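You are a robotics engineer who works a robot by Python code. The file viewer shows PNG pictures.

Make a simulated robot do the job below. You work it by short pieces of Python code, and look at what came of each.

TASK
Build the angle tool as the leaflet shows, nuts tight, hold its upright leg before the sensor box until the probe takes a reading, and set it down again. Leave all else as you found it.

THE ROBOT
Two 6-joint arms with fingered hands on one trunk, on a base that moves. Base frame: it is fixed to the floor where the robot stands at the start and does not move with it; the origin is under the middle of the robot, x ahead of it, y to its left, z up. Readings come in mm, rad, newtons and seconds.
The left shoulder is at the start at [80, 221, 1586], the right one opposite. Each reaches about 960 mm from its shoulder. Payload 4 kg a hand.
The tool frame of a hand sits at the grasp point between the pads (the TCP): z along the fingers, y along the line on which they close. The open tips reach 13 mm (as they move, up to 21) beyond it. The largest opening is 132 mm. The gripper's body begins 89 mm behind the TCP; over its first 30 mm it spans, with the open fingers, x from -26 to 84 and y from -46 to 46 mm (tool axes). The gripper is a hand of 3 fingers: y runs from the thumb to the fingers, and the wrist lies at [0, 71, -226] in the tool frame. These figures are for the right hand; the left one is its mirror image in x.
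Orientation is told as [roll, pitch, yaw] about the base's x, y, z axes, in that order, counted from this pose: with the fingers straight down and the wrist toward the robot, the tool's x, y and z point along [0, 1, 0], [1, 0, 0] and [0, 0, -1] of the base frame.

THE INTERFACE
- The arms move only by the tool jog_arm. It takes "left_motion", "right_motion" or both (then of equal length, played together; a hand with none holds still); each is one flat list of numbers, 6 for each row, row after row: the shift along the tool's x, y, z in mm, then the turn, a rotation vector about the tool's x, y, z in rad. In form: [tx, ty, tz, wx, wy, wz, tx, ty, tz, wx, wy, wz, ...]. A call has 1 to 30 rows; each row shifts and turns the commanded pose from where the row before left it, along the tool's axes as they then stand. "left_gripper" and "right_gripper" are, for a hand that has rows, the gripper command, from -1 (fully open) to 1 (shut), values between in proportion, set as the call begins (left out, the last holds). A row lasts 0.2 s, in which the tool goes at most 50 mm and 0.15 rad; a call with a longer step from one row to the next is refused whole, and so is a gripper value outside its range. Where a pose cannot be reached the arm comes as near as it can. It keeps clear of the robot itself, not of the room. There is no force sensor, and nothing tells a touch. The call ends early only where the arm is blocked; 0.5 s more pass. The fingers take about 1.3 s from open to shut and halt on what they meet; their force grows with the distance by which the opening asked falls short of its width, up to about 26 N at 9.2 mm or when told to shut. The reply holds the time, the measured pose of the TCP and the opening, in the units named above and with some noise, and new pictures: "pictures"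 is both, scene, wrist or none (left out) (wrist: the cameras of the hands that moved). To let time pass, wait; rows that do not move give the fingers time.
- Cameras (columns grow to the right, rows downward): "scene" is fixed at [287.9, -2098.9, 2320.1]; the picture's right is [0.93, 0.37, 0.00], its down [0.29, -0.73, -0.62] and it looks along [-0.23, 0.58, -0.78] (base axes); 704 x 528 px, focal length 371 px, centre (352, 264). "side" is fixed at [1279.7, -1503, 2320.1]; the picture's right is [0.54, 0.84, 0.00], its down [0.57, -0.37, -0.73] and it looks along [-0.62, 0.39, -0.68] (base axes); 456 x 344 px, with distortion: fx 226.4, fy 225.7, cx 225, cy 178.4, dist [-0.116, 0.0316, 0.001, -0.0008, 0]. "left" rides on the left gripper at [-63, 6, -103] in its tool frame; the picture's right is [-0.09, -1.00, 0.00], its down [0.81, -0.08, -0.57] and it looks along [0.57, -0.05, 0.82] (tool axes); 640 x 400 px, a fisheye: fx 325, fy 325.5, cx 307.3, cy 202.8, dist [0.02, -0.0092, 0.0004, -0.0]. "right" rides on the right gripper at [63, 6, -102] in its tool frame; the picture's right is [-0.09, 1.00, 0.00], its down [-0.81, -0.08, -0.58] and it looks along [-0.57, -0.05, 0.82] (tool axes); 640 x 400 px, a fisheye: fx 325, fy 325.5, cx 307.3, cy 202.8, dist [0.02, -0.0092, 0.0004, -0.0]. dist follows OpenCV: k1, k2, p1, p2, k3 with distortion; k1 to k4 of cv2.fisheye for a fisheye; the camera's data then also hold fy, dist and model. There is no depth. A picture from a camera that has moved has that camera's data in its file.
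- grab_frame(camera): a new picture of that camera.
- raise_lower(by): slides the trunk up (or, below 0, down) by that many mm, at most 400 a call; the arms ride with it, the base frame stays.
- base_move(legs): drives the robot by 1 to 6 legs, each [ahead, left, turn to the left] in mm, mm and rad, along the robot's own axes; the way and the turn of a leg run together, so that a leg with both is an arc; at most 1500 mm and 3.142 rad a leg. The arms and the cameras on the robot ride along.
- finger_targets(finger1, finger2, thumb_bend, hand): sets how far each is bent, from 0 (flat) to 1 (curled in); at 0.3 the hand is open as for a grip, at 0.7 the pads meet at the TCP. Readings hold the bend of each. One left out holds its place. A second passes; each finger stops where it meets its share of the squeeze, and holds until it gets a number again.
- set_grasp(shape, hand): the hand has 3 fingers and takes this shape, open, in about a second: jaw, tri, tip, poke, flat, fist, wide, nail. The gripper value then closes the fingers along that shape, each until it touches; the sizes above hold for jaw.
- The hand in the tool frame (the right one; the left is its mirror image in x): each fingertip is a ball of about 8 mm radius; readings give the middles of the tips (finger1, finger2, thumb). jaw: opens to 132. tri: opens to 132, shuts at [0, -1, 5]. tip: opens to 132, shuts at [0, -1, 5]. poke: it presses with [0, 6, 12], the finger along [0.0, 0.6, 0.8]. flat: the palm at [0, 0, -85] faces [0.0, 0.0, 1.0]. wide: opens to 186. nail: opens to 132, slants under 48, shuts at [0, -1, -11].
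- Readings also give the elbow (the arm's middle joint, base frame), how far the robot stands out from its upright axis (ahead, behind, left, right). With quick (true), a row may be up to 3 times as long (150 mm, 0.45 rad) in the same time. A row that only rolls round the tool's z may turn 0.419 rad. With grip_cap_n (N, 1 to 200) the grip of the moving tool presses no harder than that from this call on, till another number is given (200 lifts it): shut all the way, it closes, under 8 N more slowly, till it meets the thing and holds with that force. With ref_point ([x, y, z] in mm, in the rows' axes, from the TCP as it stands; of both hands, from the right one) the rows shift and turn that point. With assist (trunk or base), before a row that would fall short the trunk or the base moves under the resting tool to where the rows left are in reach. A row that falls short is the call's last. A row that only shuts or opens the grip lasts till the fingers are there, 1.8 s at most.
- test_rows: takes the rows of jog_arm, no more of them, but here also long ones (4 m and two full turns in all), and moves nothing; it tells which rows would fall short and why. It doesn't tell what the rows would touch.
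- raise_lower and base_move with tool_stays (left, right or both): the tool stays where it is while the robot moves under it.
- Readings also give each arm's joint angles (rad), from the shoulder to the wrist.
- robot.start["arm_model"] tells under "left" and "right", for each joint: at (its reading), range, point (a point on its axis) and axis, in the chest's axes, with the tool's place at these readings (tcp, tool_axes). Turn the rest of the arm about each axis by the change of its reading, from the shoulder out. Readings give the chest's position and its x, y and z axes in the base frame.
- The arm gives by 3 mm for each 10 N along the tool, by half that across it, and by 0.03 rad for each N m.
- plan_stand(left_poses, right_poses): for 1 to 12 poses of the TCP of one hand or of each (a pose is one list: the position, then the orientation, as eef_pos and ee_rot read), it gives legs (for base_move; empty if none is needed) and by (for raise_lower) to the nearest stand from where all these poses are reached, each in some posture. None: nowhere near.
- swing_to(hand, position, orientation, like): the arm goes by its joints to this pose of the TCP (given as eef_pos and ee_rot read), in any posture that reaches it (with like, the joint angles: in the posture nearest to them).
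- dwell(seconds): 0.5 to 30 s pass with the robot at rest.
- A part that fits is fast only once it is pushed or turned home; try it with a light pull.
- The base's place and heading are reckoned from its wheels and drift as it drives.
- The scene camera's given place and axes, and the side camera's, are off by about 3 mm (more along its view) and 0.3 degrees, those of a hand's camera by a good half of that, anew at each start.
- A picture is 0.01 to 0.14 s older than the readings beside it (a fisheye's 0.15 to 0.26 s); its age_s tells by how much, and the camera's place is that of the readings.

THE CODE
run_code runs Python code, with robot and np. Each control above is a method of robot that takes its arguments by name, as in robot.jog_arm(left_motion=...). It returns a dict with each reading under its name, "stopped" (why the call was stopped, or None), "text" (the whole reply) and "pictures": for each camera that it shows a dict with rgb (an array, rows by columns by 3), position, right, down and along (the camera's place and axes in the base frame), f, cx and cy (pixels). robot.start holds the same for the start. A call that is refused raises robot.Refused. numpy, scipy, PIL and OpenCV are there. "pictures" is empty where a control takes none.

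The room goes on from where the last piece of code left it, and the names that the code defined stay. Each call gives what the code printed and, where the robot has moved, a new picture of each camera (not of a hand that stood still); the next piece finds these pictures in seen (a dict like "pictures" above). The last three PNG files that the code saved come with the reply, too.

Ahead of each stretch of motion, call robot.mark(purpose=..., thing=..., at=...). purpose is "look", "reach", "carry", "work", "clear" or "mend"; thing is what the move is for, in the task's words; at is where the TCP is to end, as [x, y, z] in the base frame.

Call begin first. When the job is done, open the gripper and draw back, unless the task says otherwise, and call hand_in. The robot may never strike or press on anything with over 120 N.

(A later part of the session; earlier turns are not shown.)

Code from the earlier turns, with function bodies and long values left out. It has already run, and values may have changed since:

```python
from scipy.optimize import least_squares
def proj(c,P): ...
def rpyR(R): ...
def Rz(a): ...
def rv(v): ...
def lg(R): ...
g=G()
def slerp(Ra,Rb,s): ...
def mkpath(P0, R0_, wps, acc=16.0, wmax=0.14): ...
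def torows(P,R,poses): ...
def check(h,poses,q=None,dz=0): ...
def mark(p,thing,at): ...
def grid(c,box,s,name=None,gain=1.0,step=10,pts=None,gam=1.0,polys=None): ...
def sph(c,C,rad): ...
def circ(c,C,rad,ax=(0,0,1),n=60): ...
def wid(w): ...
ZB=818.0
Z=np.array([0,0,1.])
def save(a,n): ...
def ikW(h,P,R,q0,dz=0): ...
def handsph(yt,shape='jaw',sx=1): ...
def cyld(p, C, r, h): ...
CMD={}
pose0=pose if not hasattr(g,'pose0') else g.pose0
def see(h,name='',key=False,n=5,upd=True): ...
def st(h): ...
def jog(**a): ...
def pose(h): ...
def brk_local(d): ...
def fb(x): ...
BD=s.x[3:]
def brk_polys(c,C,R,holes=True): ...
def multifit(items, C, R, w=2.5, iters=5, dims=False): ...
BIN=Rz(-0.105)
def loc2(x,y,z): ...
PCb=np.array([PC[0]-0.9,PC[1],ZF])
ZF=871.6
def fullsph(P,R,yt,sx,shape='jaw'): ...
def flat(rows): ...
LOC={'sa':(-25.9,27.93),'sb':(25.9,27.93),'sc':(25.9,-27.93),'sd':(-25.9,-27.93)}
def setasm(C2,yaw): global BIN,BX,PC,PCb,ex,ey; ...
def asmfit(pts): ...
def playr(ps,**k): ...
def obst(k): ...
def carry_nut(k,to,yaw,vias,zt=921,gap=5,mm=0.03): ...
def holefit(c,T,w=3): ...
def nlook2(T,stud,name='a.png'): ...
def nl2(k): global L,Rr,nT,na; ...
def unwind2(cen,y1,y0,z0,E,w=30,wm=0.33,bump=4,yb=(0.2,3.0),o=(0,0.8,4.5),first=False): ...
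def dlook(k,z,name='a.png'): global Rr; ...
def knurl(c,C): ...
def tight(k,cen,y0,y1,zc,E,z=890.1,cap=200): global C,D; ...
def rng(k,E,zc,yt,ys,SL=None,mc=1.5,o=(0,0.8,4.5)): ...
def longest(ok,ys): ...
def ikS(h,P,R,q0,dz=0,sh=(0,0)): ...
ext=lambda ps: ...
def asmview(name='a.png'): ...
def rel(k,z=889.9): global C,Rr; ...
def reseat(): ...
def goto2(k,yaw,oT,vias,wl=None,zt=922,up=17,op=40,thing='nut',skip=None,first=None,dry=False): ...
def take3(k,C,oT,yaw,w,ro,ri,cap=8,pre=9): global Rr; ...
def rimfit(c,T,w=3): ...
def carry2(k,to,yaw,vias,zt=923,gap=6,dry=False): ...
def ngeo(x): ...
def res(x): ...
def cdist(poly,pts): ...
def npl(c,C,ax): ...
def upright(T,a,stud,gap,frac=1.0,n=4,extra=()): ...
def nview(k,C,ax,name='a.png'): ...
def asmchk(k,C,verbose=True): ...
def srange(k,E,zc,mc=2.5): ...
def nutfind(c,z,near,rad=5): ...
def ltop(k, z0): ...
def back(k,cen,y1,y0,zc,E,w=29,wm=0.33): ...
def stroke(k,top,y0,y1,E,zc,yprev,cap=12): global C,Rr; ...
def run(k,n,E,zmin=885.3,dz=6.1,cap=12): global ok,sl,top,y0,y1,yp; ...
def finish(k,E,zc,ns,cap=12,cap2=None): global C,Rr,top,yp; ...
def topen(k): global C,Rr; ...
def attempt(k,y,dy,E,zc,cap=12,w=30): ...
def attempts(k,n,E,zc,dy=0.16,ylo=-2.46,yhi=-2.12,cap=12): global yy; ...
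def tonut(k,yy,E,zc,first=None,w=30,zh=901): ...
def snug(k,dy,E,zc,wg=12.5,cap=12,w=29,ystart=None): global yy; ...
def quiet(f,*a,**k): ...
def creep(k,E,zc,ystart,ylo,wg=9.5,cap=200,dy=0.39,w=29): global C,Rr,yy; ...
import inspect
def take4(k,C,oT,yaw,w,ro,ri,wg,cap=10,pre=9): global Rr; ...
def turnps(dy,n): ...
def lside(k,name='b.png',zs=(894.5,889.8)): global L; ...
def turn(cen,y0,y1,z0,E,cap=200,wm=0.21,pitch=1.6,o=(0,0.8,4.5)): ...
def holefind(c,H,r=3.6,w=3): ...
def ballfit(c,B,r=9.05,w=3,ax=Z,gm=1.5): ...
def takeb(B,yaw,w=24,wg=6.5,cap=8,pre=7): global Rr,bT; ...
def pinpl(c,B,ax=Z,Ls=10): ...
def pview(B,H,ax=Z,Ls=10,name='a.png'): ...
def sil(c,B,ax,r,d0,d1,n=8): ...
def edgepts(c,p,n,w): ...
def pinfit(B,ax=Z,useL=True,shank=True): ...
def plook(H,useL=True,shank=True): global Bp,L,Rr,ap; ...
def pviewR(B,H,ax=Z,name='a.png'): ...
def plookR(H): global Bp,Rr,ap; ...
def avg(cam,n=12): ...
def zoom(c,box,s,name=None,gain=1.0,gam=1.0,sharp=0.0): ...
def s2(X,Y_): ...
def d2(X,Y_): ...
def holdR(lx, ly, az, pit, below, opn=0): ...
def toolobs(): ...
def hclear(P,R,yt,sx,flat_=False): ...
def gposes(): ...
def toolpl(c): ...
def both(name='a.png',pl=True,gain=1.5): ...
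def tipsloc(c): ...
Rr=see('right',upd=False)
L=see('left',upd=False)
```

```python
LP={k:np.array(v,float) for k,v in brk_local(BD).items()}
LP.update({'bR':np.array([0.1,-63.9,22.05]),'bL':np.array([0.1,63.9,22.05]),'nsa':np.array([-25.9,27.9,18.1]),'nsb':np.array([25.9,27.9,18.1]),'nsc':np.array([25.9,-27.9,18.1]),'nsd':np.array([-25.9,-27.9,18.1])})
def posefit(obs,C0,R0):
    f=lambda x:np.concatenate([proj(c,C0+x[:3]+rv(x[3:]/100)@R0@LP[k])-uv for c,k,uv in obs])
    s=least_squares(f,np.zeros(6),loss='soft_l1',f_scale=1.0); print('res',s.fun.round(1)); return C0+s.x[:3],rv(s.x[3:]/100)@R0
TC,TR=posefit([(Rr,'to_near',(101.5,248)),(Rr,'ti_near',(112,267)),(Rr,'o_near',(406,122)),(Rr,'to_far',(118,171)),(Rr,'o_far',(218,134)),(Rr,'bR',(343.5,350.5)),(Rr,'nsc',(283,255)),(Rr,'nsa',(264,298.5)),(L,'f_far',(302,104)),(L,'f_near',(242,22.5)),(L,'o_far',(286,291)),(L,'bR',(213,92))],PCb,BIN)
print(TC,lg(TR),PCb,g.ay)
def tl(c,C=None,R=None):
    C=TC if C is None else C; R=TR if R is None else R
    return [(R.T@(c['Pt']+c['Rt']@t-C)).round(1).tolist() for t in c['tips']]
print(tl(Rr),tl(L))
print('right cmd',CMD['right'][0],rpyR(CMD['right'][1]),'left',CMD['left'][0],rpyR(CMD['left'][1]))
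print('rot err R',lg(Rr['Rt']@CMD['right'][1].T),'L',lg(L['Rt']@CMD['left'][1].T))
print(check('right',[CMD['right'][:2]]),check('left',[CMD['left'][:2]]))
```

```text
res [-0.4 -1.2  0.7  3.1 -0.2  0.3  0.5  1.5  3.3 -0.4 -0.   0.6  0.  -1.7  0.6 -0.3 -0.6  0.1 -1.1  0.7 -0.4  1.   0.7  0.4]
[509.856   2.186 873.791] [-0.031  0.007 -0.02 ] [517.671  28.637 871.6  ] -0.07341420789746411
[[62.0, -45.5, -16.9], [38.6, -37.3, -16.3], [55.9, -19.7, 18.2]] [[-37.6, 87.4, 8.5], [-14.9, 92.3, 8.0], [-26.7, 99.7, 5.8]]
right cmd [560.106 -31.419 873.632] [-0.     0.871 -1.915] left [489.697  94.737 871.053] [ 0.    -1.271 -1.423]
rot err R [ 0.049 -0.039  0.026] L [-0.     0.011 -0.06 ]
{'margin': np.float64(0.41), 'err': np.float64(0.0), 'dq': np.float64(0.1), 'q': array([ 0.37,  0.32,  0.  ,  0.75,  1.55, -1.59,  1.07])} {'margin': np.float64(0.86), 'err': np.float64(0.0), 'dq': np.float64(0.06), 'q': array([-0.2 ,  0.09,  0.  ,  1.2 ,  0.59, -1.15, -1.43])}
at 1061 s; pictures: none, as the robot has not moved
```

```python
def hs2(yf,yth,sx):
    a=handsph(yf,'jaw',sx); b=handsph(yth-1,'jaw',sx); n=len(a)//3
    return np.r_[a[:2*n],b[2*n:]],n
def inloc(P,R,s,C,Rt): return np.c_[(P+s[:,:3]@R.T-C)@Rt,s[:,3]]
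def boxd(p,lo,hi):
    c=(np.array(lo)+hi)/2; h=(np.array(hi)-np.array(lo))/2; q=np.abs(p-c)-h; return np.linalg.norm(np.maximum(q,0),axis=1)+np.minimum(q.max(1),0)
def parts_d(q):
    p=q[:,:3]; d={'flat':boxd(p,(-52.8,-80,-4.6),(70.1,79.3,0)),'leg':boxd(p,(65.5,-80,0),(70.1,79.3,68.4))}
    for j,l in LOC.items(): d[j]=cyld(p,np.r_[l,18.2],12.8,10); d['w'+j]=cyld(p,np.r_[l,3.4],11.5,3.4); d['sl'+j]=cyld(p,np.r_[l,-4.6],9,21)
    d['disc']=cyld(p,np.array([0,0,-25.0]),60.3,12); d['plate']=cyld(p,np.array([0,0,-37.1]),65,13.3)
    for n,y in (('L',63.3),('R',-64.4)): d['ball'+n]=np.linalg.norm(p-[0.3,y,22.05],axis=1)-9; d['body'+n]=cyld(p,np.array([0.3,y,9.5]),8,9.5); d['sh'+n]=cyld(p,np.array([0.3,y,0]),3.2,9.7)
    return {k:v-q[:,3] for k,v in d.items()}
def rep(P,R,yf,yth,sx,C,Rt,n=3):
    s,m=hs2(yf,yth,sx); q=inloc(P,R,s,C,Rt); D=parts_d(q); out=[]
    for i,nm in enumerate(('f1','f2','th')):
        out.append((nm,sorted((round(float(v[i*m:(i+1)*m].min()),1),k) for k,v in D.items())[:n]))
    return out,q,D,m
o,q,D,m=rep(Rr['Pt'],Rr['Rt'],21.5,20.5,1,TC,TR); print(o)
print(np.c_[q[:14],D['flat'][:14]].round(1))
# static options on a level tool at the origin
def holdL(lx,ly,az,pit,below,ylow):
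    zt=np.array([np.cos(az)*np.cos(pit),np.sin(az)*np.cos(pit),-np.sin(pit)]); up=Z-zt*(Z@zt); up/=np.linalg.norm(up)
    y=up if below=='t' else -up; R=np.c_[np.cross(y,zt),y,zt]
    low=np.array([0,-ylow,3.8]) if below=='t' else np.array([0,ylow,4.8]); r=8.5 if below=='t' else 7.5
    return np.array([lx,ly,-4.6-r])-R@low,R
I3=np.eye(3)
for pit in (0.5,0.55,0.6,0.65):
    P,R=holdL(46,-50,1.2,pit,'f',21.5); o,q,D,m=rep(P,R,21.5,21.5,1,np.zeros(3),I3); print('R',pit,o,D['flat'][:13].round(1),D['flat'][m:m+13].round(1))
for pit in (0.45,0.5,0.55,0.6):
    P,R=holdL(-18,53,-1.25,pit,'t',24); o,q,D,m=rep(P,R,23,24,-1,np.zeros(3),I3); print('L',pit,o,D['flat'][2*m:2*m+13].round(1))
```

```text
[('f1', [(0.0, 'flat'), (9.3, 'disc'), (9.3, 'leg')]), ('f2', [(-1.1, 'flat'), (-0.7, 'disc'), (-0.4, 'slsc')]), ('th', [(0.7, 'leg'), (10.0, 'flat'), (10.2, 'sc')])]
[[ 61.5 -44.9 -16.3   7.5   4.2]
 [ 60.4 -48.6 -16.6   7.6   4.4]
 [ 59.2 -52.3 -16.8   7.7   4.5]
 [ 58.1 -56.1 -17.1   8.    4.5]
 [ 57.  -59.8 -17.3   8.3   4.4]
 [ 55.8 -63.5 -17.6   8.8   4.2]
 [ 54.7 -67.2 -17.8   9.3   3.9]
 [ 54.7 -67.2 -17.8   9.3   3.9]
 [ 53.1 -72.1 -16.5   9.3   2.6]
 [ 51.6 -77.1 -15.1   9.3   1.2]
 [ 50.  -82.  -13.8   9.4   0. ]
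 [ 48.5 -87.  -12.4   9.4   1.1]
 [ 46.9 -91.9 -11.1   9.4   4.1]
 [ 45.4 -96.8  -9.7   9.5   8.1]]
R 0.5 [('f1', [(0.0, 'flat'), (7.2, 'leg'), (13.5, 'disc')]), ('f2', [(0.0, 'flat'), (1.9, 'slsc'), (3.6, 'disc')]), ('th', [(3.8, 'leg'), (8.2, 'sc'), (17.6, 'flat')])] [ 0.   0.6  1.1  1.6  1.9  2.1  2.2  2.2  1.5  2.1  4.7  8.3 12.4] [0.  0.6 1.1 1.6 1.9 2.1 2.2 2.2 1.4 0.6 0.  1.4 4.6]
R 0.55 [('f1', [(0.0, 'flat'), (7.2, 'leg'), (13.3, 'disc')]), ('f2', [(-1.9, 'flat'), (2.0, 'slsc'), (4.2, 'disc')]), ('th', [(3.2, 'leg'), (8.2, 'sc'), (16.6, 'flat')])] [ 0.   0.4  0.8  1.   1.1  1.1  1.1  1.1  0.1  0.7  3.5  7.3 11.6] [ 0.   0.4  0.8  1.   1.1  1.1  1.1  1.1  0.  -1.  -1.9 -0.2  3.4]
R 0.6 [('f1', [(-1.4, 'flat'), (7.2, 'leg'), (13.2, 'disc')]), ('f2', [(-3.7, 'flat'), (2.2, 'slsc'), (4.7, 'disc')]), ('th', [(2.5, 'leg'), (8.3, 'sc'), (15.5, 'flat')])] [ 0.   0.2  0.4  0.4  0.3  0.2 -0.1 -0.1 -1.4 -0.6  2.5  6.5 11. ] [ 0.   0.2  0.4  0.4  0.3  0.2 -0.1 -0.1 -1.4 -2.7 -3.7 -1.6  2.4]
R 0.65 [('f1', [(-2.8, 'flat'), (7.2, 'leg'), (13.1, 'disc')]), ('f2', [(-5.6, 'flat'), (2.3, 'slsc'), (5.1, 'disc')]), ('th', [(1.9, 'leg'), (8.6, 'sc'), (14.2, 'flat')])] [ 0.   0.  -0.  -0.2 -0.4 -0.8 -1.2 -1.2 -2.8 -1.8  1.6  5.9 10.5] [ 0.   0.  -0.  -0.2 -0.4 -0.8 -1.2 -1.2 -2.8 -4.4 -5.6 -2.7  1.8]
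L 0.45 [('f1', [(3.1, 'sa'), (17.9, 'wsa'), (21.3, 'flat')]), ('f2', [(8.6, 'sb'), (10.5, 'ballL'), (10.5, 'sa')]), ('th', [(0.0, 'flat'), (2.2, 'disc'), (7.4, 'slsa')])] [ 0.   0.8  1.5  2.1  2.7  3.3  3.8  3.8  3.1  3.6  5.7  8.8 12.5]
L 0.5 [('f1', [(2.0, 'sa'), (16.8, 'wsa'), (20.2, 'flat')]), ('f2', [(7.0, 'sb'), (10.0, 'sa'), (12.0, 'ballL')]), ('th', [(0.0, 'flat'), (2.6, 'disc'), (7.6, 'slsa')])] [ 0.   0.6  1.1  1.6  2.   2.3  2.6  2.6  1.7  2.1  4.4  7.7 11.5]
L 0.55 [('f1', [(0.7, 'sa'), (15.5, 'wsa'), (18.9, 'flat')]), ('f2', [(5.6, 'sb'), (9.5, 'sa'), (13.6, 'ballL')]), ('th', [(0.0, 'flat'), (3.0, 'disc'), (7.8, 'slsa')])] [ 0.   0.4  0.7  1.   1.2  1.4  1.5  1.5  0.3  0.7  3.1  6.7 10.7]
L 0.6 [('f1', [(-0.6, 'sa'), (14.2, 'wsa'), (17.6, 'flat')]), ('f2', [(4.4, 'sb'), (9.3, 'sa'), (15.3, 'ballL')]), ('th', [(-1.1, 'flat'), (3.2, 'disc'), (8.0, 'slsa')])] [ 0.   0.2  0.3  0.4  0.4  0.4  0.3  0.3 -1.1 -0.7  2.   5.8 10. ]
at 1061 s; pictures: none, as the robot has not moved
```

```python
yawT=float(np.arctan2(TR[1,0],TR[0,0])); Rl=Rz(yawT); Cl=np.r_[(TC-TR@[0,0,50.4])[:2],ZF]; print(Cl,yawT)
qR=g.r['right_joint angles']; qL=g.r['left_joint angles']
for az in (1.2,1.1,1.0):
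    for pit in (0.52,0.56):
        P,R=holdL(46,-53,az,pit,'f',21.5); o,q,D,m=rep(P,R,21.5,21.5,1,np.zeros(3),I3)
        qq,e,mg=ikW('right',Cl+Rl@P,Rl@R,qR); s=fullsph(Cl+Rl@P,Rl@R,21.5,1); mm=(s[:,1]<-190)
        print('R',az,pit,round(e,3),round(mg,2),qq.round(2),'tray',(s[mm,2]-s[mm,3]).min().round() if mm.any() else None,o,D['flat'][:12].round(1),D['flat'][m:m+12].round(1))
for pit in (0.42,0.46):
    P,R=holdL(-18,53,-1.25,pit,'t',33); o,q,D,m=rep(P,R,32,33,-1,np.zeros(3),I3); qq,e,mg=ikW('left',Cl+Rl@P,Rl@R,qL); print('L',pit,round(e,3),round(mg,2),o,D['flat'][2*m:2*m+13].round(1),q[[0,m,2*m]].round(1))
    for yf in (18,16,14): print('   ',yf,rep(P,R,yf,33,-1,np.zeros(3),I3)[0][:2])
    d_=np.array([np.cos(-1.25),np.sin(-1.25),0]); print('   way in',[min(x[1][0] for x in rep(P-s*d_-[0,0,1.3],R,32,33,-1,np.zeros(3),I3)[0]) for s in (40,30,25,20,15,10,5,0)],[min(x[1][0] for x in rep(P-s*d_-[0,0,1.3],R,32,33,-1,np.zeros(3),I3)[0][:2]) for s in (60,50,40,30,20,10,0)])
```

```text
[509.513   0.604 871.6  ] -0.019686326628469426
R 1.2 0.52 0.0 0.28 [ 0.44  0.45  0.    0.41  1.67 -1.72  0.87] tray 881.0 [('f1', [(0.0, 'flat'), (7.2, 'leg'), (15.1, 'disc')]), ('f2', [(-0.0, 'flat'), (4.4, 'slsc'), (4.7, 'disc')]), ('th', [(3.6, 'leg'), (8.6, 'sc'), (17.2, 'flat')])] [ 0.   0.5  1.   1.3  1.6  1.7  1.8  1.8  1.5  3.4  6.6 10.6] [ 0.   0.5  1.   1.3  1.6  1.7  1.8  1.8  0.9 -0.   0.4  3. ]
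R 1.2 0.56 0.0 0.32 [ 0.43  0.39  0.    0.56  1.66 -1.69  0.95] tray 890.0 [('f1', [(0.0, 'flat'), (7.2, 'leg'), (15.0, 'disc')]), ('f2', [(-1.4, 'flat'), (4.5, 'slsc'), (5.0, 'disc')]), ('th', [(3.0, 'leg'), (8.5, 'sc'), (16.4, 'flat')])] [ 0.   0.4  0.7  0.9  1.   1.   0.8  0.8  0.5  2.5  5.9 10. ] [ 0.   0.4  0.7  0.9  1.   1.   0.8  0.8 -0.3 -1.4 -0.9  2. ]
R 1.1 0.52 0.0 0.38 [ 0.44  0.31  0.    0.64  1.74 -1.63  0.95] tray 881.0 [('f1', [(0.0, 'flat'), (7.5, 'leg'), (15.9, 'disc')]), ('f2', [(-0.7, 'flat'), (4.2, 'disc'), (4.2, 'slsc')]), ('th', [(1.7, 'leg'), (10.4, 'sc'), (17.2, 'flat')])] [ 0.   0.5  1.   1.3  1.6  1.7  1.8  1.8  1.5  3.2  6.2 10. ] [ 0.   0.5  1.   1.3  1.6  1.7  1.8  1.8  0.9 -0.  -0.7  0.8]
R 1.1 0.56 0.0 0.41 [ 0.43  0.28  0.    0.73  1.72 -1.6   1.  ] tray 890.0 [('f1', [(0.0, 'flat'), (7.5, 'leg'), (15.8, 'disc')]), ('f2', [(-2.2, 'flat'), (4.3, 'slsc'), (4.6, 'disc')]), ('th', [(1.0, 'leg'), (10.5, 'sc'), (16.4, 'flat')])] [0.  0.4 0.7 0.9 1.  1.  0.8 0.8 0.5 2.3 5.5 9.3] [ 0.   0.4  0.7  0.9  1.   1.   0.8  0.8 -0.3 -1.4 -2.2 -0.4]
R 1.0 0.52 0.0 0.47 [ 0.43  0.22  0.    0.78  1.8  -1.54  0.98] tray 881.0 [('f1', [(0.0, 'flat'), (7.8, 'leg'), (16.7, 'disc')]), ('f2', [(-1.0, 'flat'), (3.5, 'disc'), (4.5, 'slsc')]), ('th', [(-0.5, 'leg'), (12.2, 'sc'), (17.2, 'flat')])] [0.  0.5 1.  1.3 1.6 1.7 1.8 1.8 1.4 2.8 5.5 8.9] [ 0.   0.5  1.   1.3  1.6  1.7  1.8  1.8  0.9 -0.  -1.  -1. ]
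R 1.0 0.56 0.0 0.51 [ 0.43  0.19  0.    0.85  1.77 -1.5   1.03] tray 890.0 [('f1', [(0.0, 'flat'), (7.8, 'leg'), (16.6, 'disc')]), ('f2', [(-2.6, 'flat'), (4.0, 'disc'), (4.5, 'slsc')]), ('th', [(-1.2, 'leg'), (12.4, 'sc'), (16.4, 'flat')])] [0.  0.4 0.7 0.9 1.  1.  0.8 0.8 0.4 1.8 4.7 8.2] [ 0.   0.4  0.7  0.9  1.   1.   0.8  0.8 -0.3 -1.4 -2.5 -2.6]
L 0.42 0.0 0.86 [('f1', [(20.1, 'sa'), (34.7, 'ballL'), (34.9, 'wsa')]), ('f2', [(22.3, 'sb'), (23.8, 'ballL'), (24.1, 'sa')]), ('th', [(-0.0, 'flat'), (2.8, 'disc'), (7.3, 'slsa')])] [-0.   0.5  0.9  1.2  1.5  1.8  2.   2.   1.   1.5  3.9  7.3 11.2] [[-20.7  23.2  45.8   7.5]
 [  2.   30.8  45.8   7.5]
 [-18.   53.  -13.1   8.5]]
    18 [('f1', [(7.4, 'sa'), (22.2, 'wsa'), (25.6, 'flat')]), ('f2', [(12.1, 'sb'), (12.8, 'ballL'), (13.3, 'sa')])]
    16 [('f1', [(5.5, 'sa'), (20.3, 'wsa'), (23.7, 'flat')]), ('f2', [(10.7, 'sb'), (11.3, 'ballL'), (12.1, 'sa')])]
    14 [('f1', [(3.7, 'sa'), (18.5, 'wsa'), (21.9, 'flat')]), ('f2', [(9.5, 'sb'), (9.9, 'ballL'), (10.9, 'sa')])]
   way in [(6.7, 'flat'), (1.5, 'flat'), (1.3, 'flat'), (1.3, 'flat'), (1.3, 'flat'), (1.3, 'flat'), (1.3, 'flat'), (1.3, 'flat')] [(18.1, 'ballL'), (12.1, 'ballL'), (9.1, 'ballL'), (7.6, 'ballL'), (10.2, 'ballL'), (15.7, 'ballL'), (18.8, 'sa')]
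L 0.46 0.0 0.82 [('f1', [(19.0, 'sa'), (33.8, 'wsa'), (34.4, 'sd')]), ('f2', [(20.9, 'sb'), (23.4, 'sa'), (25.1, 'ballL')]), ('th', [(-0.1, 'flat'), (3.0, 'disc'), (7.4, 'slsa')])] [-0.   0.3  0.6  0.8  0.9  1.   1.1  1.1 -0.1  0.3  2.9  6.6 10.6] [[-20.   21.   44.7   7.5]
 [  2.8  28.5  44.7   7.5]
 [-18.   53.  -13.1   8.5]]
    18 [('f1', [(6.5, 'sa'), (21.3, 'wsa'), (24.7, 'flat')]), ('f2', [(10.8, 'sb'), (12.8, 'sa'), (14.1, 'ballL')])]
    16 [('f1', [(4.7, 'sa'), (19.5, 'wsa'), (22.9, 'flat')]), ('f2', [(9.4, 'sb'), (11.5, 'sa'), (12.6, 'ballL')])]
    14 [('f1', [(2.9, 'sa'), (17.7, 'wsa'), (21.1, 'flat')]), ('f2', [(8.2, 'sb'), (10.4, 'sa'), (11.2, 'ballL')])]
   way in [(6.7, 'flat'), (1.5, 'flat'), (1.3, 'flat'), (1.3, 'flat'), (1.3, 'flat'), (1.3, 'flat'), (1.3, 'flat'), (1.2, 'flat')] [(15.5, 'ballL'), (9.8, 'ballL'), (7.4, 'ballL'), (6.8, 'ballL'), (10.3, 'ballL'), (16.6, 'ballL'), (17.7, 'sa')]
at 1061 s; pictures: none, as the robot has not moved
```

```python
GR2=(45,-53,1.2,0.55,'f',21.5); GL2=(-18,53,-1.25,0.44,'t',33)
def tgt(G,dz=0,back=0):
    P,R=holdL(*G); d=np.array([np.cos(G[2]),np.sin(G[2]),0]); return Cl+Rl@(P-back*d+[0,0,dz]),Rl@R
CMD['right']=(Rr['Pt']+[0,0,0.8],Rr['Rt'].copy(),0.); CMD['left']=(L['Pt'].copy(),L['Rt'].copy(),0.)
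P,R=pose('right'); Pe,Re=tgt(GR2,-2.5); low=np.array([0,21.5,4.8]); F0=P+R@low; F1=Pe+Re@low
w=lg(Re@R.T); wz=np.r_[0,0,w[2]]; wp=w-wz; psr=[]
for a,b in ((0.3,0.05),(0.65,0.15),(0.9,0.35),(1,0.6),(1,0.85),(1,1),(1,1)):
    Rn=rv(wz*b)@rv(wp*a)@R if b<1 else Re; psr.append((F0+(F1-F0)*[b,b,a]-Rn@low,Rn))
print(F0,F1,w,[min(x[1][0] for x in rep(p,r,21.5,20.5,1,Cl,Rl)[0]) for p,r in psr],check('right',psr))
Pl,Rl_=pose('left'); Pe2,Re2=tgt(GL2,-1.3,44); dLw=Rl@[np.cos(-1.25),np.sin(-1.25),0]
psl=[(Pl+[0,6,1],Rl_),(Pl+[0,12,3],Rl_),(Pl+[0,15,6],Rl_)]; p3=psl[-1][0]
psl+=[(p3+(Pe2-p3)*s+[0,5*np.sin(np.pi*s),0],slerp(Rl_,Re2,s)) for s in (0.3,0.65,0.9,1)]
print(Pl,Pe2,[min(x[1][0] for x in rep(p,r,y,y+1,-1,Cl,Rl)[0]) for (p,r),y in zip(psl,(9,12,20,30,32,32,32))],[hclear(p,r,32,-1)[:1] for p,r in psl[2:]][:0],[round(float((lambda s:(s[:,2]-s[:,3]).min())(fullsph(p,r,y,-1))-ZB),1) for (p,r),y in zip(psl,(9,12,32,32,32,32,32))],check('left',psl))
```

```text
[558.977 -40.672 859.038] [553.461 -53.272 857.   ] [ 0.093 -0.012 -0.071] [(-4.7, 'flat'), (-2.7, 'flat'), (-0.8, 'flat'), (0.5, 'flat'), (1.0, 'flat'), (1.5, 'flat'), (1.5, 'flat')] {'margin': np.float64(0.29), 'err': np.float64(0.0), 'dq': np.float64(0.1), 'q': array([ 0.44,  0.41,  0.  ,  0.5 ,  1.66, -1.7 ,  0.91])}
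[484.956  97.529 872.015] [482.66   85.828 888.675] [(7.4, 'flat'), (14.4, 'flat'), (21.8, 'ballL'), (17.5, 'ballL'), (12.5, 'ballL'), (9.3, 'ballL'), (9.2, 'ballL')] [] [14.3, 14.7, 9.0, 13.5, 18.7, 22.5, 24.0] {'margin': np.float64(0.77), 'err': np.float64(0.0), 'dq': np.float64(0.16), 'q': array([-0.31, -0.01,  0.  ,  1.45,  0.38, -1.21, -1.05])}
at 1061 s; pictures: none, as the robot has not moved
```

```python
def play2(psl,psr,**k):
    n=max(len(psl or []),len(psr or [])); a={}
    for h,ps in (('left',psl),('right',psr)):
        if not ps: continue
        ps=list(ps)+[ps[-1]]*(n-len(ps)); P,R=CMD[h][:2]; a[h+'_motion']=flat(torows(P,R,ps))
    jog(**a,**k)
    for h in ('left','right'):
        if h+'_motion' in a:
            P0,R0=pose0(h)
            print(h,g.r['time'],'e',(P0-CMD[h][0]).round(1),lg(R0@CMD[h][1].T).round(3),g.r[h+'_fingertips'],g.r['stopped']) if h in CMD else print(h,'STOPPED',g.r['stopped'])
psl=[(Pl+[0,5,1],Rl_),(Pl+[0,9,3],Rl_),(Pl+[0,10,6],Rl_)]; p3=psl[-1][0]
psl+=[(p3+(Pe2-p3)*s+[0,3*np.sin(np.pi*s),0],slerp(Rl_,Re2,s)) for s in (0.25,0.6,0.9,1,1)]
mark('mend','angle tool',Pe); play2(psl,psr,left_gripper=wid(48),right_gripper=wid(28))
Rr=see('right',upd=False); L=see('left',upd=False); setasm(Cl,yawT); HR=loc2(0.3,-64.59,ZF); HL=loc2(0.54,63.14,ZF); both()
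```

```text
left 1063.9 e [-0.1  0.6 -0.9] [-0.001 -0.001  0.   ] [[-12.1, 31.9, 4.8], [12.3, 33.2, 5.4], [-0.2, -33.4, 3.3]] None
right 1063.9 e [ 0.4 -0.2  0.5] [-0.028  0.014 -0.001] [[12.6, 22.2, 4.8], [-11.7, 25.1, 5.6], [-0.1, -23.0, 4.5]] None
loc  70 rms 0.15 Pt [556.75 -46.46 879.06] d [0.53 0.2  0.01] rpy [-0.004  0.989 -1.966]
loc  276 rms 0.29 Pt [482.66  87.47 888.17] d [-0.22  1.05 -0.2 ] rpy [-0.004 -1.131 -1.263]
at 1064 s; pictures: scene, right, left, side, a.png
```

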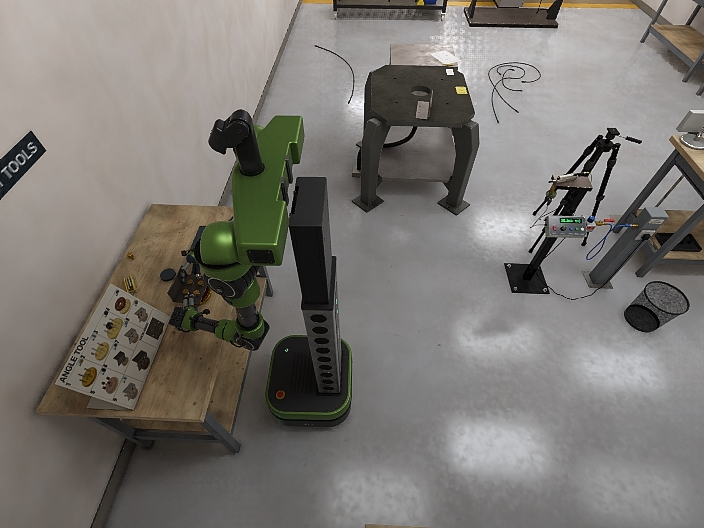

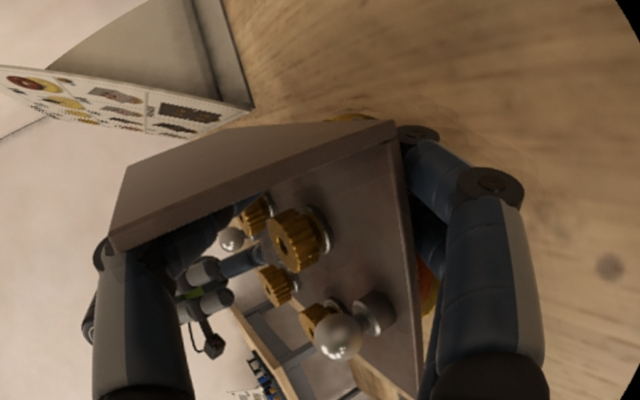

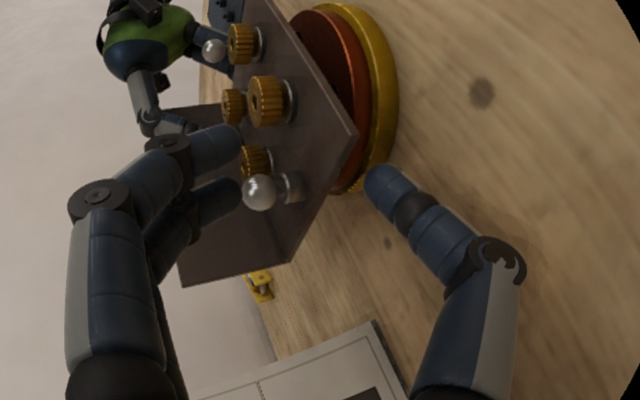

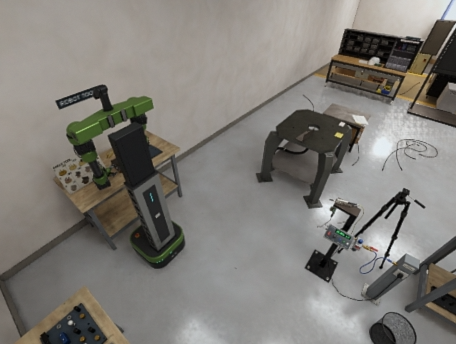

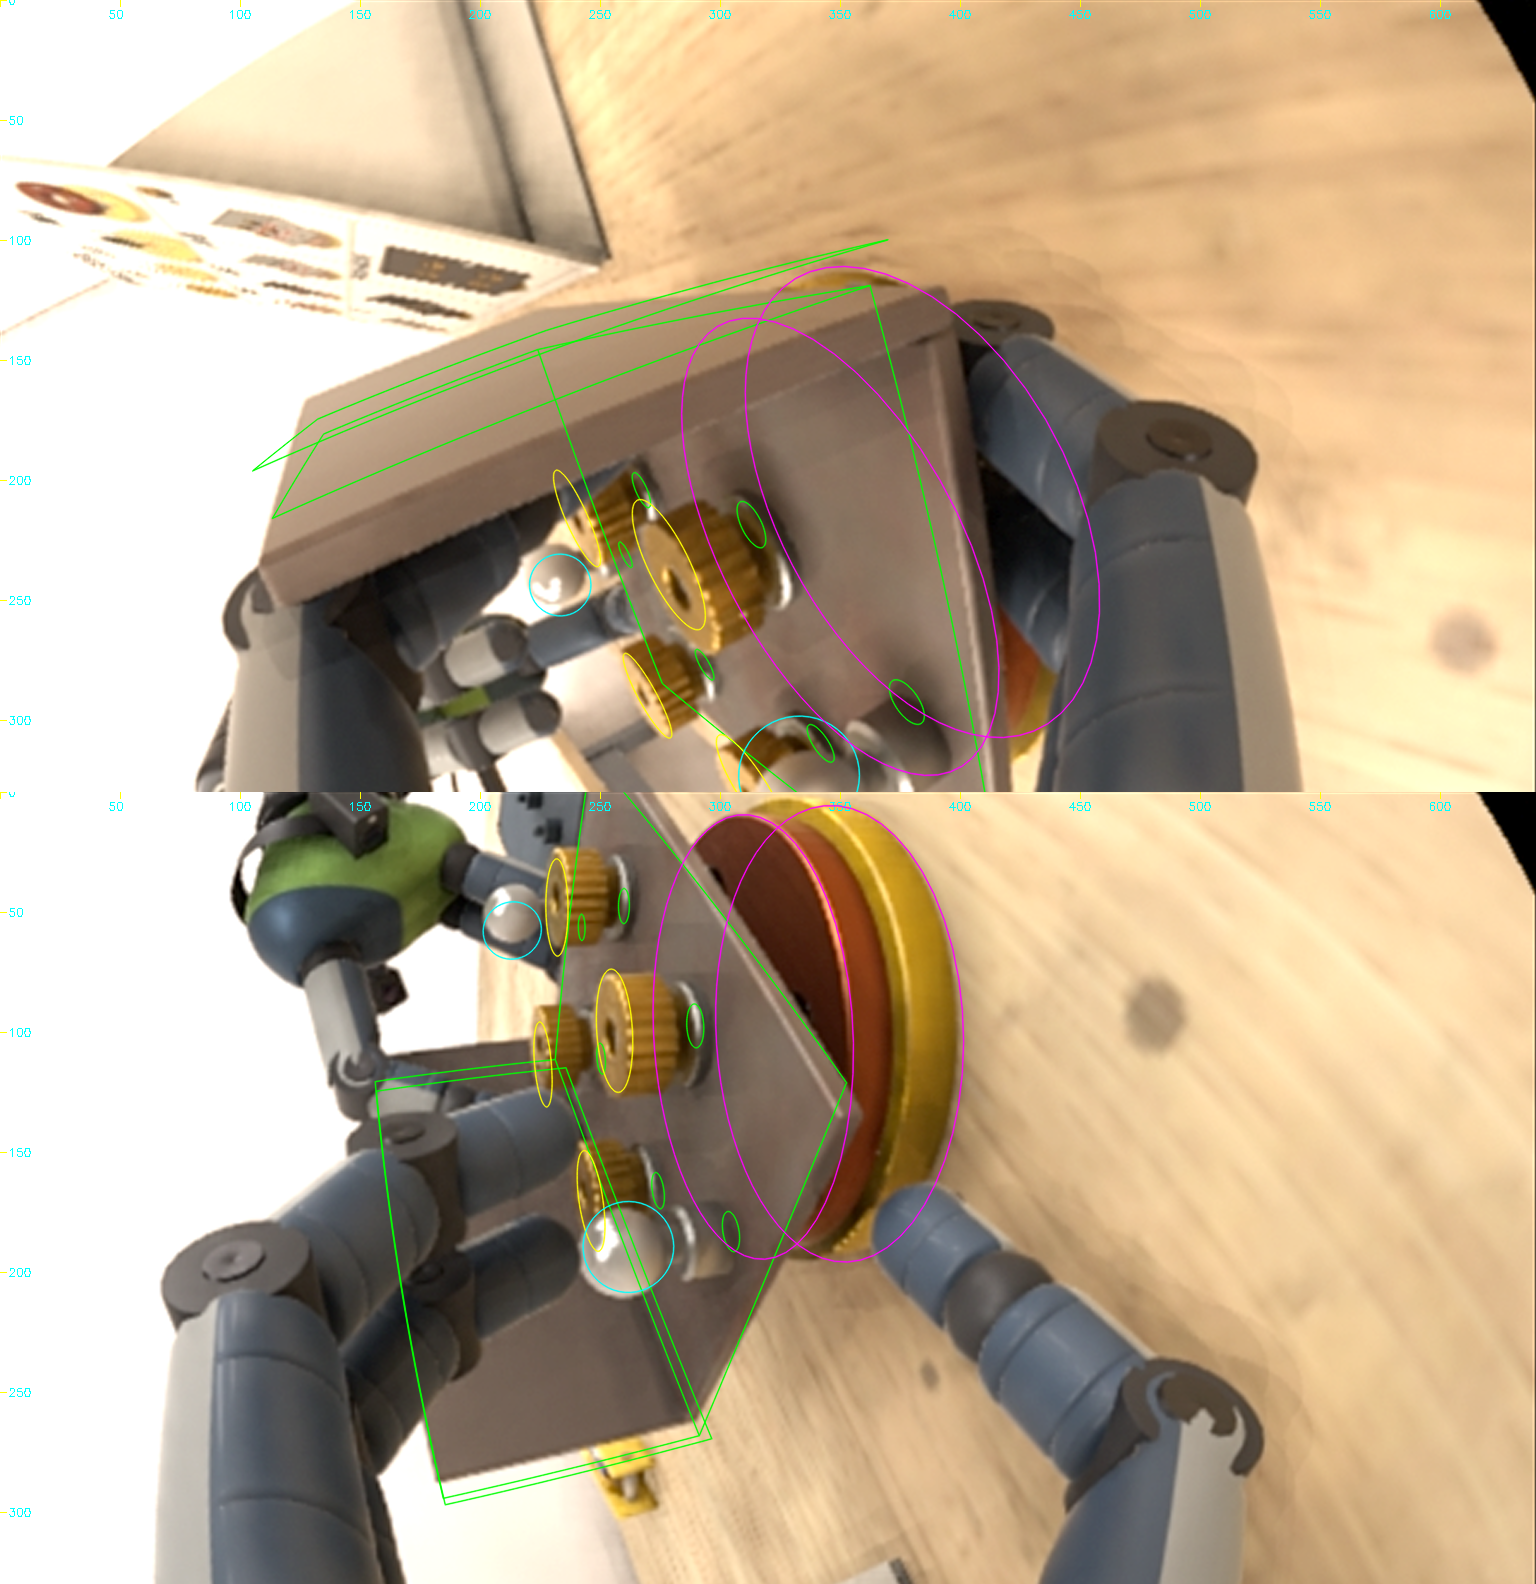

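```python
TC,TR=posefit([(Rr,'to_near',(107.5,236.3)),(Rr,'ti_near',(117.5,252.5)),(Rr,'o_near',(393.3,119.6)),(Rr,'to_far',(127.5,166.7)),(Rr,'bR',(338,337)),(Rr,'bL',(232,238.3)),(Rr,'nsc',(281.7,241.7)),(Rr,'nsa',(270,288.3)),(L,'f_far',(351.3,135)),(L,'o_far',(290.4,261.3)),(L,'to_far',(181.7,287.5)),(L,'bL',(259.2,192)),(L,'bR',(213.3,50)),(L,'nsa',(255,99.2))],Cl,Rl)
print(TC,lg(TR)); print(tl(Rr),tl(L))
def repm(c,sx,C=None,R=None):
    C=TC if C is None else C; R=TR if R is None else R; t=c['tips']
    o1=rep(c['Pt'],c['Rt'],t[0,1],-t[2,1],sx,C,R)[0]; o2=rep(c['Pt'],c['Rt'],t[1,1],-t[2,1],sx,C,R)[0]; return [o1[0],o2[1],o1[2]]
print(repm(Rr,1)); print(repm(L,-1))
def tpl(c,C,R):
    return brk_polys(c,C,R)[:11]+[(circ(c,C+R@LP[k],12.7,R[:,2]),(255,255,0)) for k in ('nsa','nsb','nsc','nsd')]+[(sph(c,C+R@LP[k],9),(0,255,255)) for k in ('bL','bR')]+[(circ(c,C+R@[0,0.6,z],r,R[:,2]),(255,0,255)) for z,r in [(-25.1,60),(-50.4,65)]]
def both2(C=None,R=None,name='a.png',gain=1.5):
    C=TC if C is None else C; R=TR if R is None else R
    save(np.vstack([grid(c,(0,0,640,380),2.2,None,gain,gam=0.8,step=50,polys=tpl(c,C,R)) for c in (Rr,L)]),name)
both2()
```

```text
res [ 0.2 -0.7  0.4  3.6 -1.2 -0.9  1.1  0.2  0.1  0.1  0.4  0.1  1.3  1.6 -0.7 -1.  -1.4  0.  -0.7  0.3  1.5  0.2  0.5 -1.  -1.2  0.1 -0.3  2.3]
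[509.632  -2.787 871.757] [-0.009 -0.009 -0.097]
[[60.7, -50.2, -14.9], [37.1, -44.0, -17.5], [56.1, -23.4, 23.3]] [[-39.3, 65.6, 44.2], [-16.4, 74.1, 45.0], [-40.4, 97.6, -14.0]]
[('f1', [(0.9, 'flat'), (8.4, 'leg'), (11.3, 'disc')]), ('f2', [(0.1, 'disc'), (0.4, 'flat'), (2.1, 'slsc')]), ('th', [(1.0, 'leg'), (9.9, 'sc'), (15.2, 'flat')])]
[('f1', [(27.6, 'ballL'), (28.2, 'sa'), (36.7, 'flat')]), ('f2', [(12.6, 'ballL'), (30.4, 'bodyL'), (33.5, 'sa')]), ('th', [(11.8, 'flat'), (36.0, 'plate'), (36.3, 'disc')])]
at 1064 s; pictures: a.png
```

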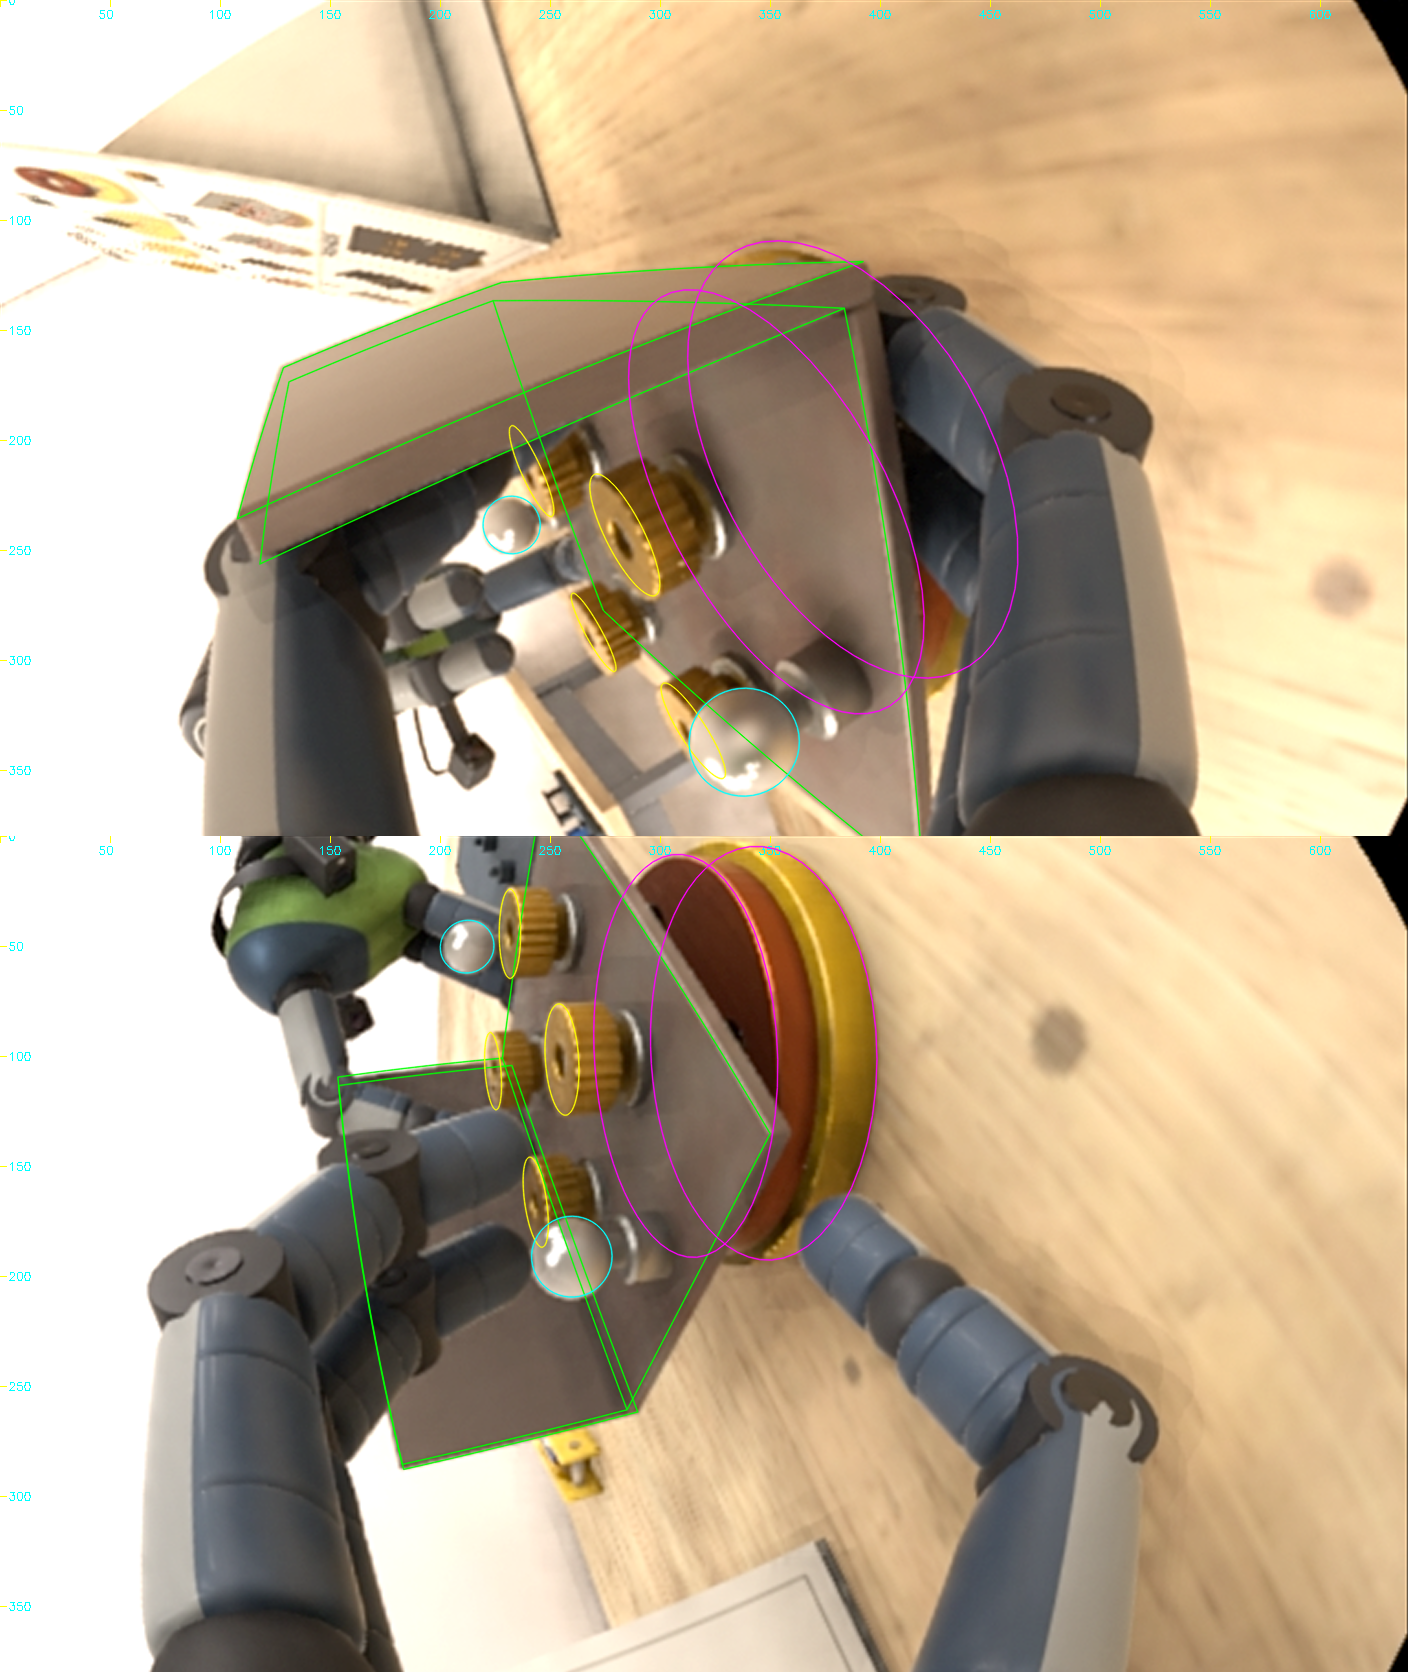

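```python
yawT=-0.097; Rl=Rz(yawT); Cl=np.r_[TC[:2],ZF]
GR2=(45.5,-52,1.26,0.54,'f',22); GL2=(-18,53,-1.25,0.44,'t',33)
CMD['right']=(0.5*(CMD['right'][0]+Rr['Pt']),Rr['Rt'].copy(),0.); CMD['left']=(CMD['left'][0]+0.6*(L['Pt']-CMD['left'][0]),CMD['left'][1],0.)
P,R=CMD['right'][:2]; Pe,Re=tgt(GR2,-1.8); psr=[(P+(Pe-P)*s,slerp(R,Re,s)) for s in (0.15,0.35,0.55,0.75,0.9,1)]
print(Pe-P,lg(Re@R.T),[min(x[1][0] for x in rep(p,r,22,23,1,Cl,Rl)[0]) for p,r in psr],check('right',psr))
Pl,Rl_=CMD['left'][:2]; psl=mkpath(Pl,Rl_,[(*tgt(GL2,-1.4,33),7,4),(*tgt(GL2,-1.4,0),7)])
print(len(psl),[min(x[1][0] for x in rep(p,r,32,33,-1,Cl,Rl)[0]) for p,r in psl],check('left',psl))
mark('reach','angle tool',psl[-1][0]); play2(psl+psl[-1:],psr)
Rr=see('right',upd=False); L=see('left',upd=False); print(tl(Rr,Cl,Rl),tl(L,Cl,Rl)); print(repm(Rr,1,Cl,Rl)); print(repm(L,-1,Cl,Rl)); both2(Cl,Rl)
```

```text
[-3.731 -5.782  0.588] [ 0.037 -0.018 -0.016] [(-1.2, 'flat'), (-0.8, 'flat'), (-0.2, 'flat'), (0.4, 'flat'), (0.8, 'flat'), (0.9, 'flat')] {'margin': np.float64(0.3), 'err': np.float64(0.0), 'dq': np.float64(0.03), 'q': array([ 0.45,  0.41,  0.  ,  0.49,  1.67, -1.7 ,  0.91])}
8 [(7.6, 'flat'), (4.3, 'flat'), (1.8, 'flat'), (1.4, 'flat'), (1.4, 'flat'), (1.4, 'flat'), (1.4, 'flat'), (1.4, 'flat')] {'margin': np.float64(0.79), 'err': np.float64(0.0), 'dq': np.float64(0.04), 'q': array([-0.38,  0.11,  0.  ,  1.3 ,  0.38, -1.18, -1.07])}
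left 1066.4 e [0.  1.8 0.3] [-0.002  0.002  0.006] [[-12.1, 31.9, 4.8], [12.3, 33.2, 5.4], [0.1, -34.5, 4.3]] None
right 1066.4 e [ 0.3  1.6 -0.8] [-0.005 -0.    -0.002] [[12.6, 22.2, 4.8], [-12.3, 23.9, 6.0], [-0.1, -23.0, 4.5]] None
loc  92 rms 0.15 Pt [553.69 -50.49 878.53] d [ 0.71 -0.18  0.12] rpy [ 0.005  1.026 -1.976]
loc  173 rms 0.30 Pt [499.72  44.15 888.45] d [-0.19  1.4  -1.  ] rpy [-0.011 -1.131 -1.33 ]
[[58.2, -54.1, -14.5], [34.6, -46.4, -16.7], [53.2, -28.2, 24.3]] [[-20.0, 24.9, 43.7], [3.5, 31.8, 44.5], [-17.9, 56.0, -16.2]]
[('f1', [(2.4, 'flat'), (9.0, 'leg'), (12.0, 'disc')]), ('f2', [(1.1, 'disc'), (1.9, 'flat'), (3.1, 'slsc')]), ('th', [(3.9, 'leg'), (7.3, 'sc'), (16.1, 'flat')])]
[('f1', [(18.0, 'sa'), (31.9, 'ballL'), (32.8, 'wsa')]), ('f2', [(21.1, 'sb'), (22.1, 'ballL'), (23.8, 'sa')]), ('th', [(0.5, 'disc'), (2.9, 'flat'), (9.2, 'shL')])]
at 1066 s; pictures: scene, right, left, side, a.png
```

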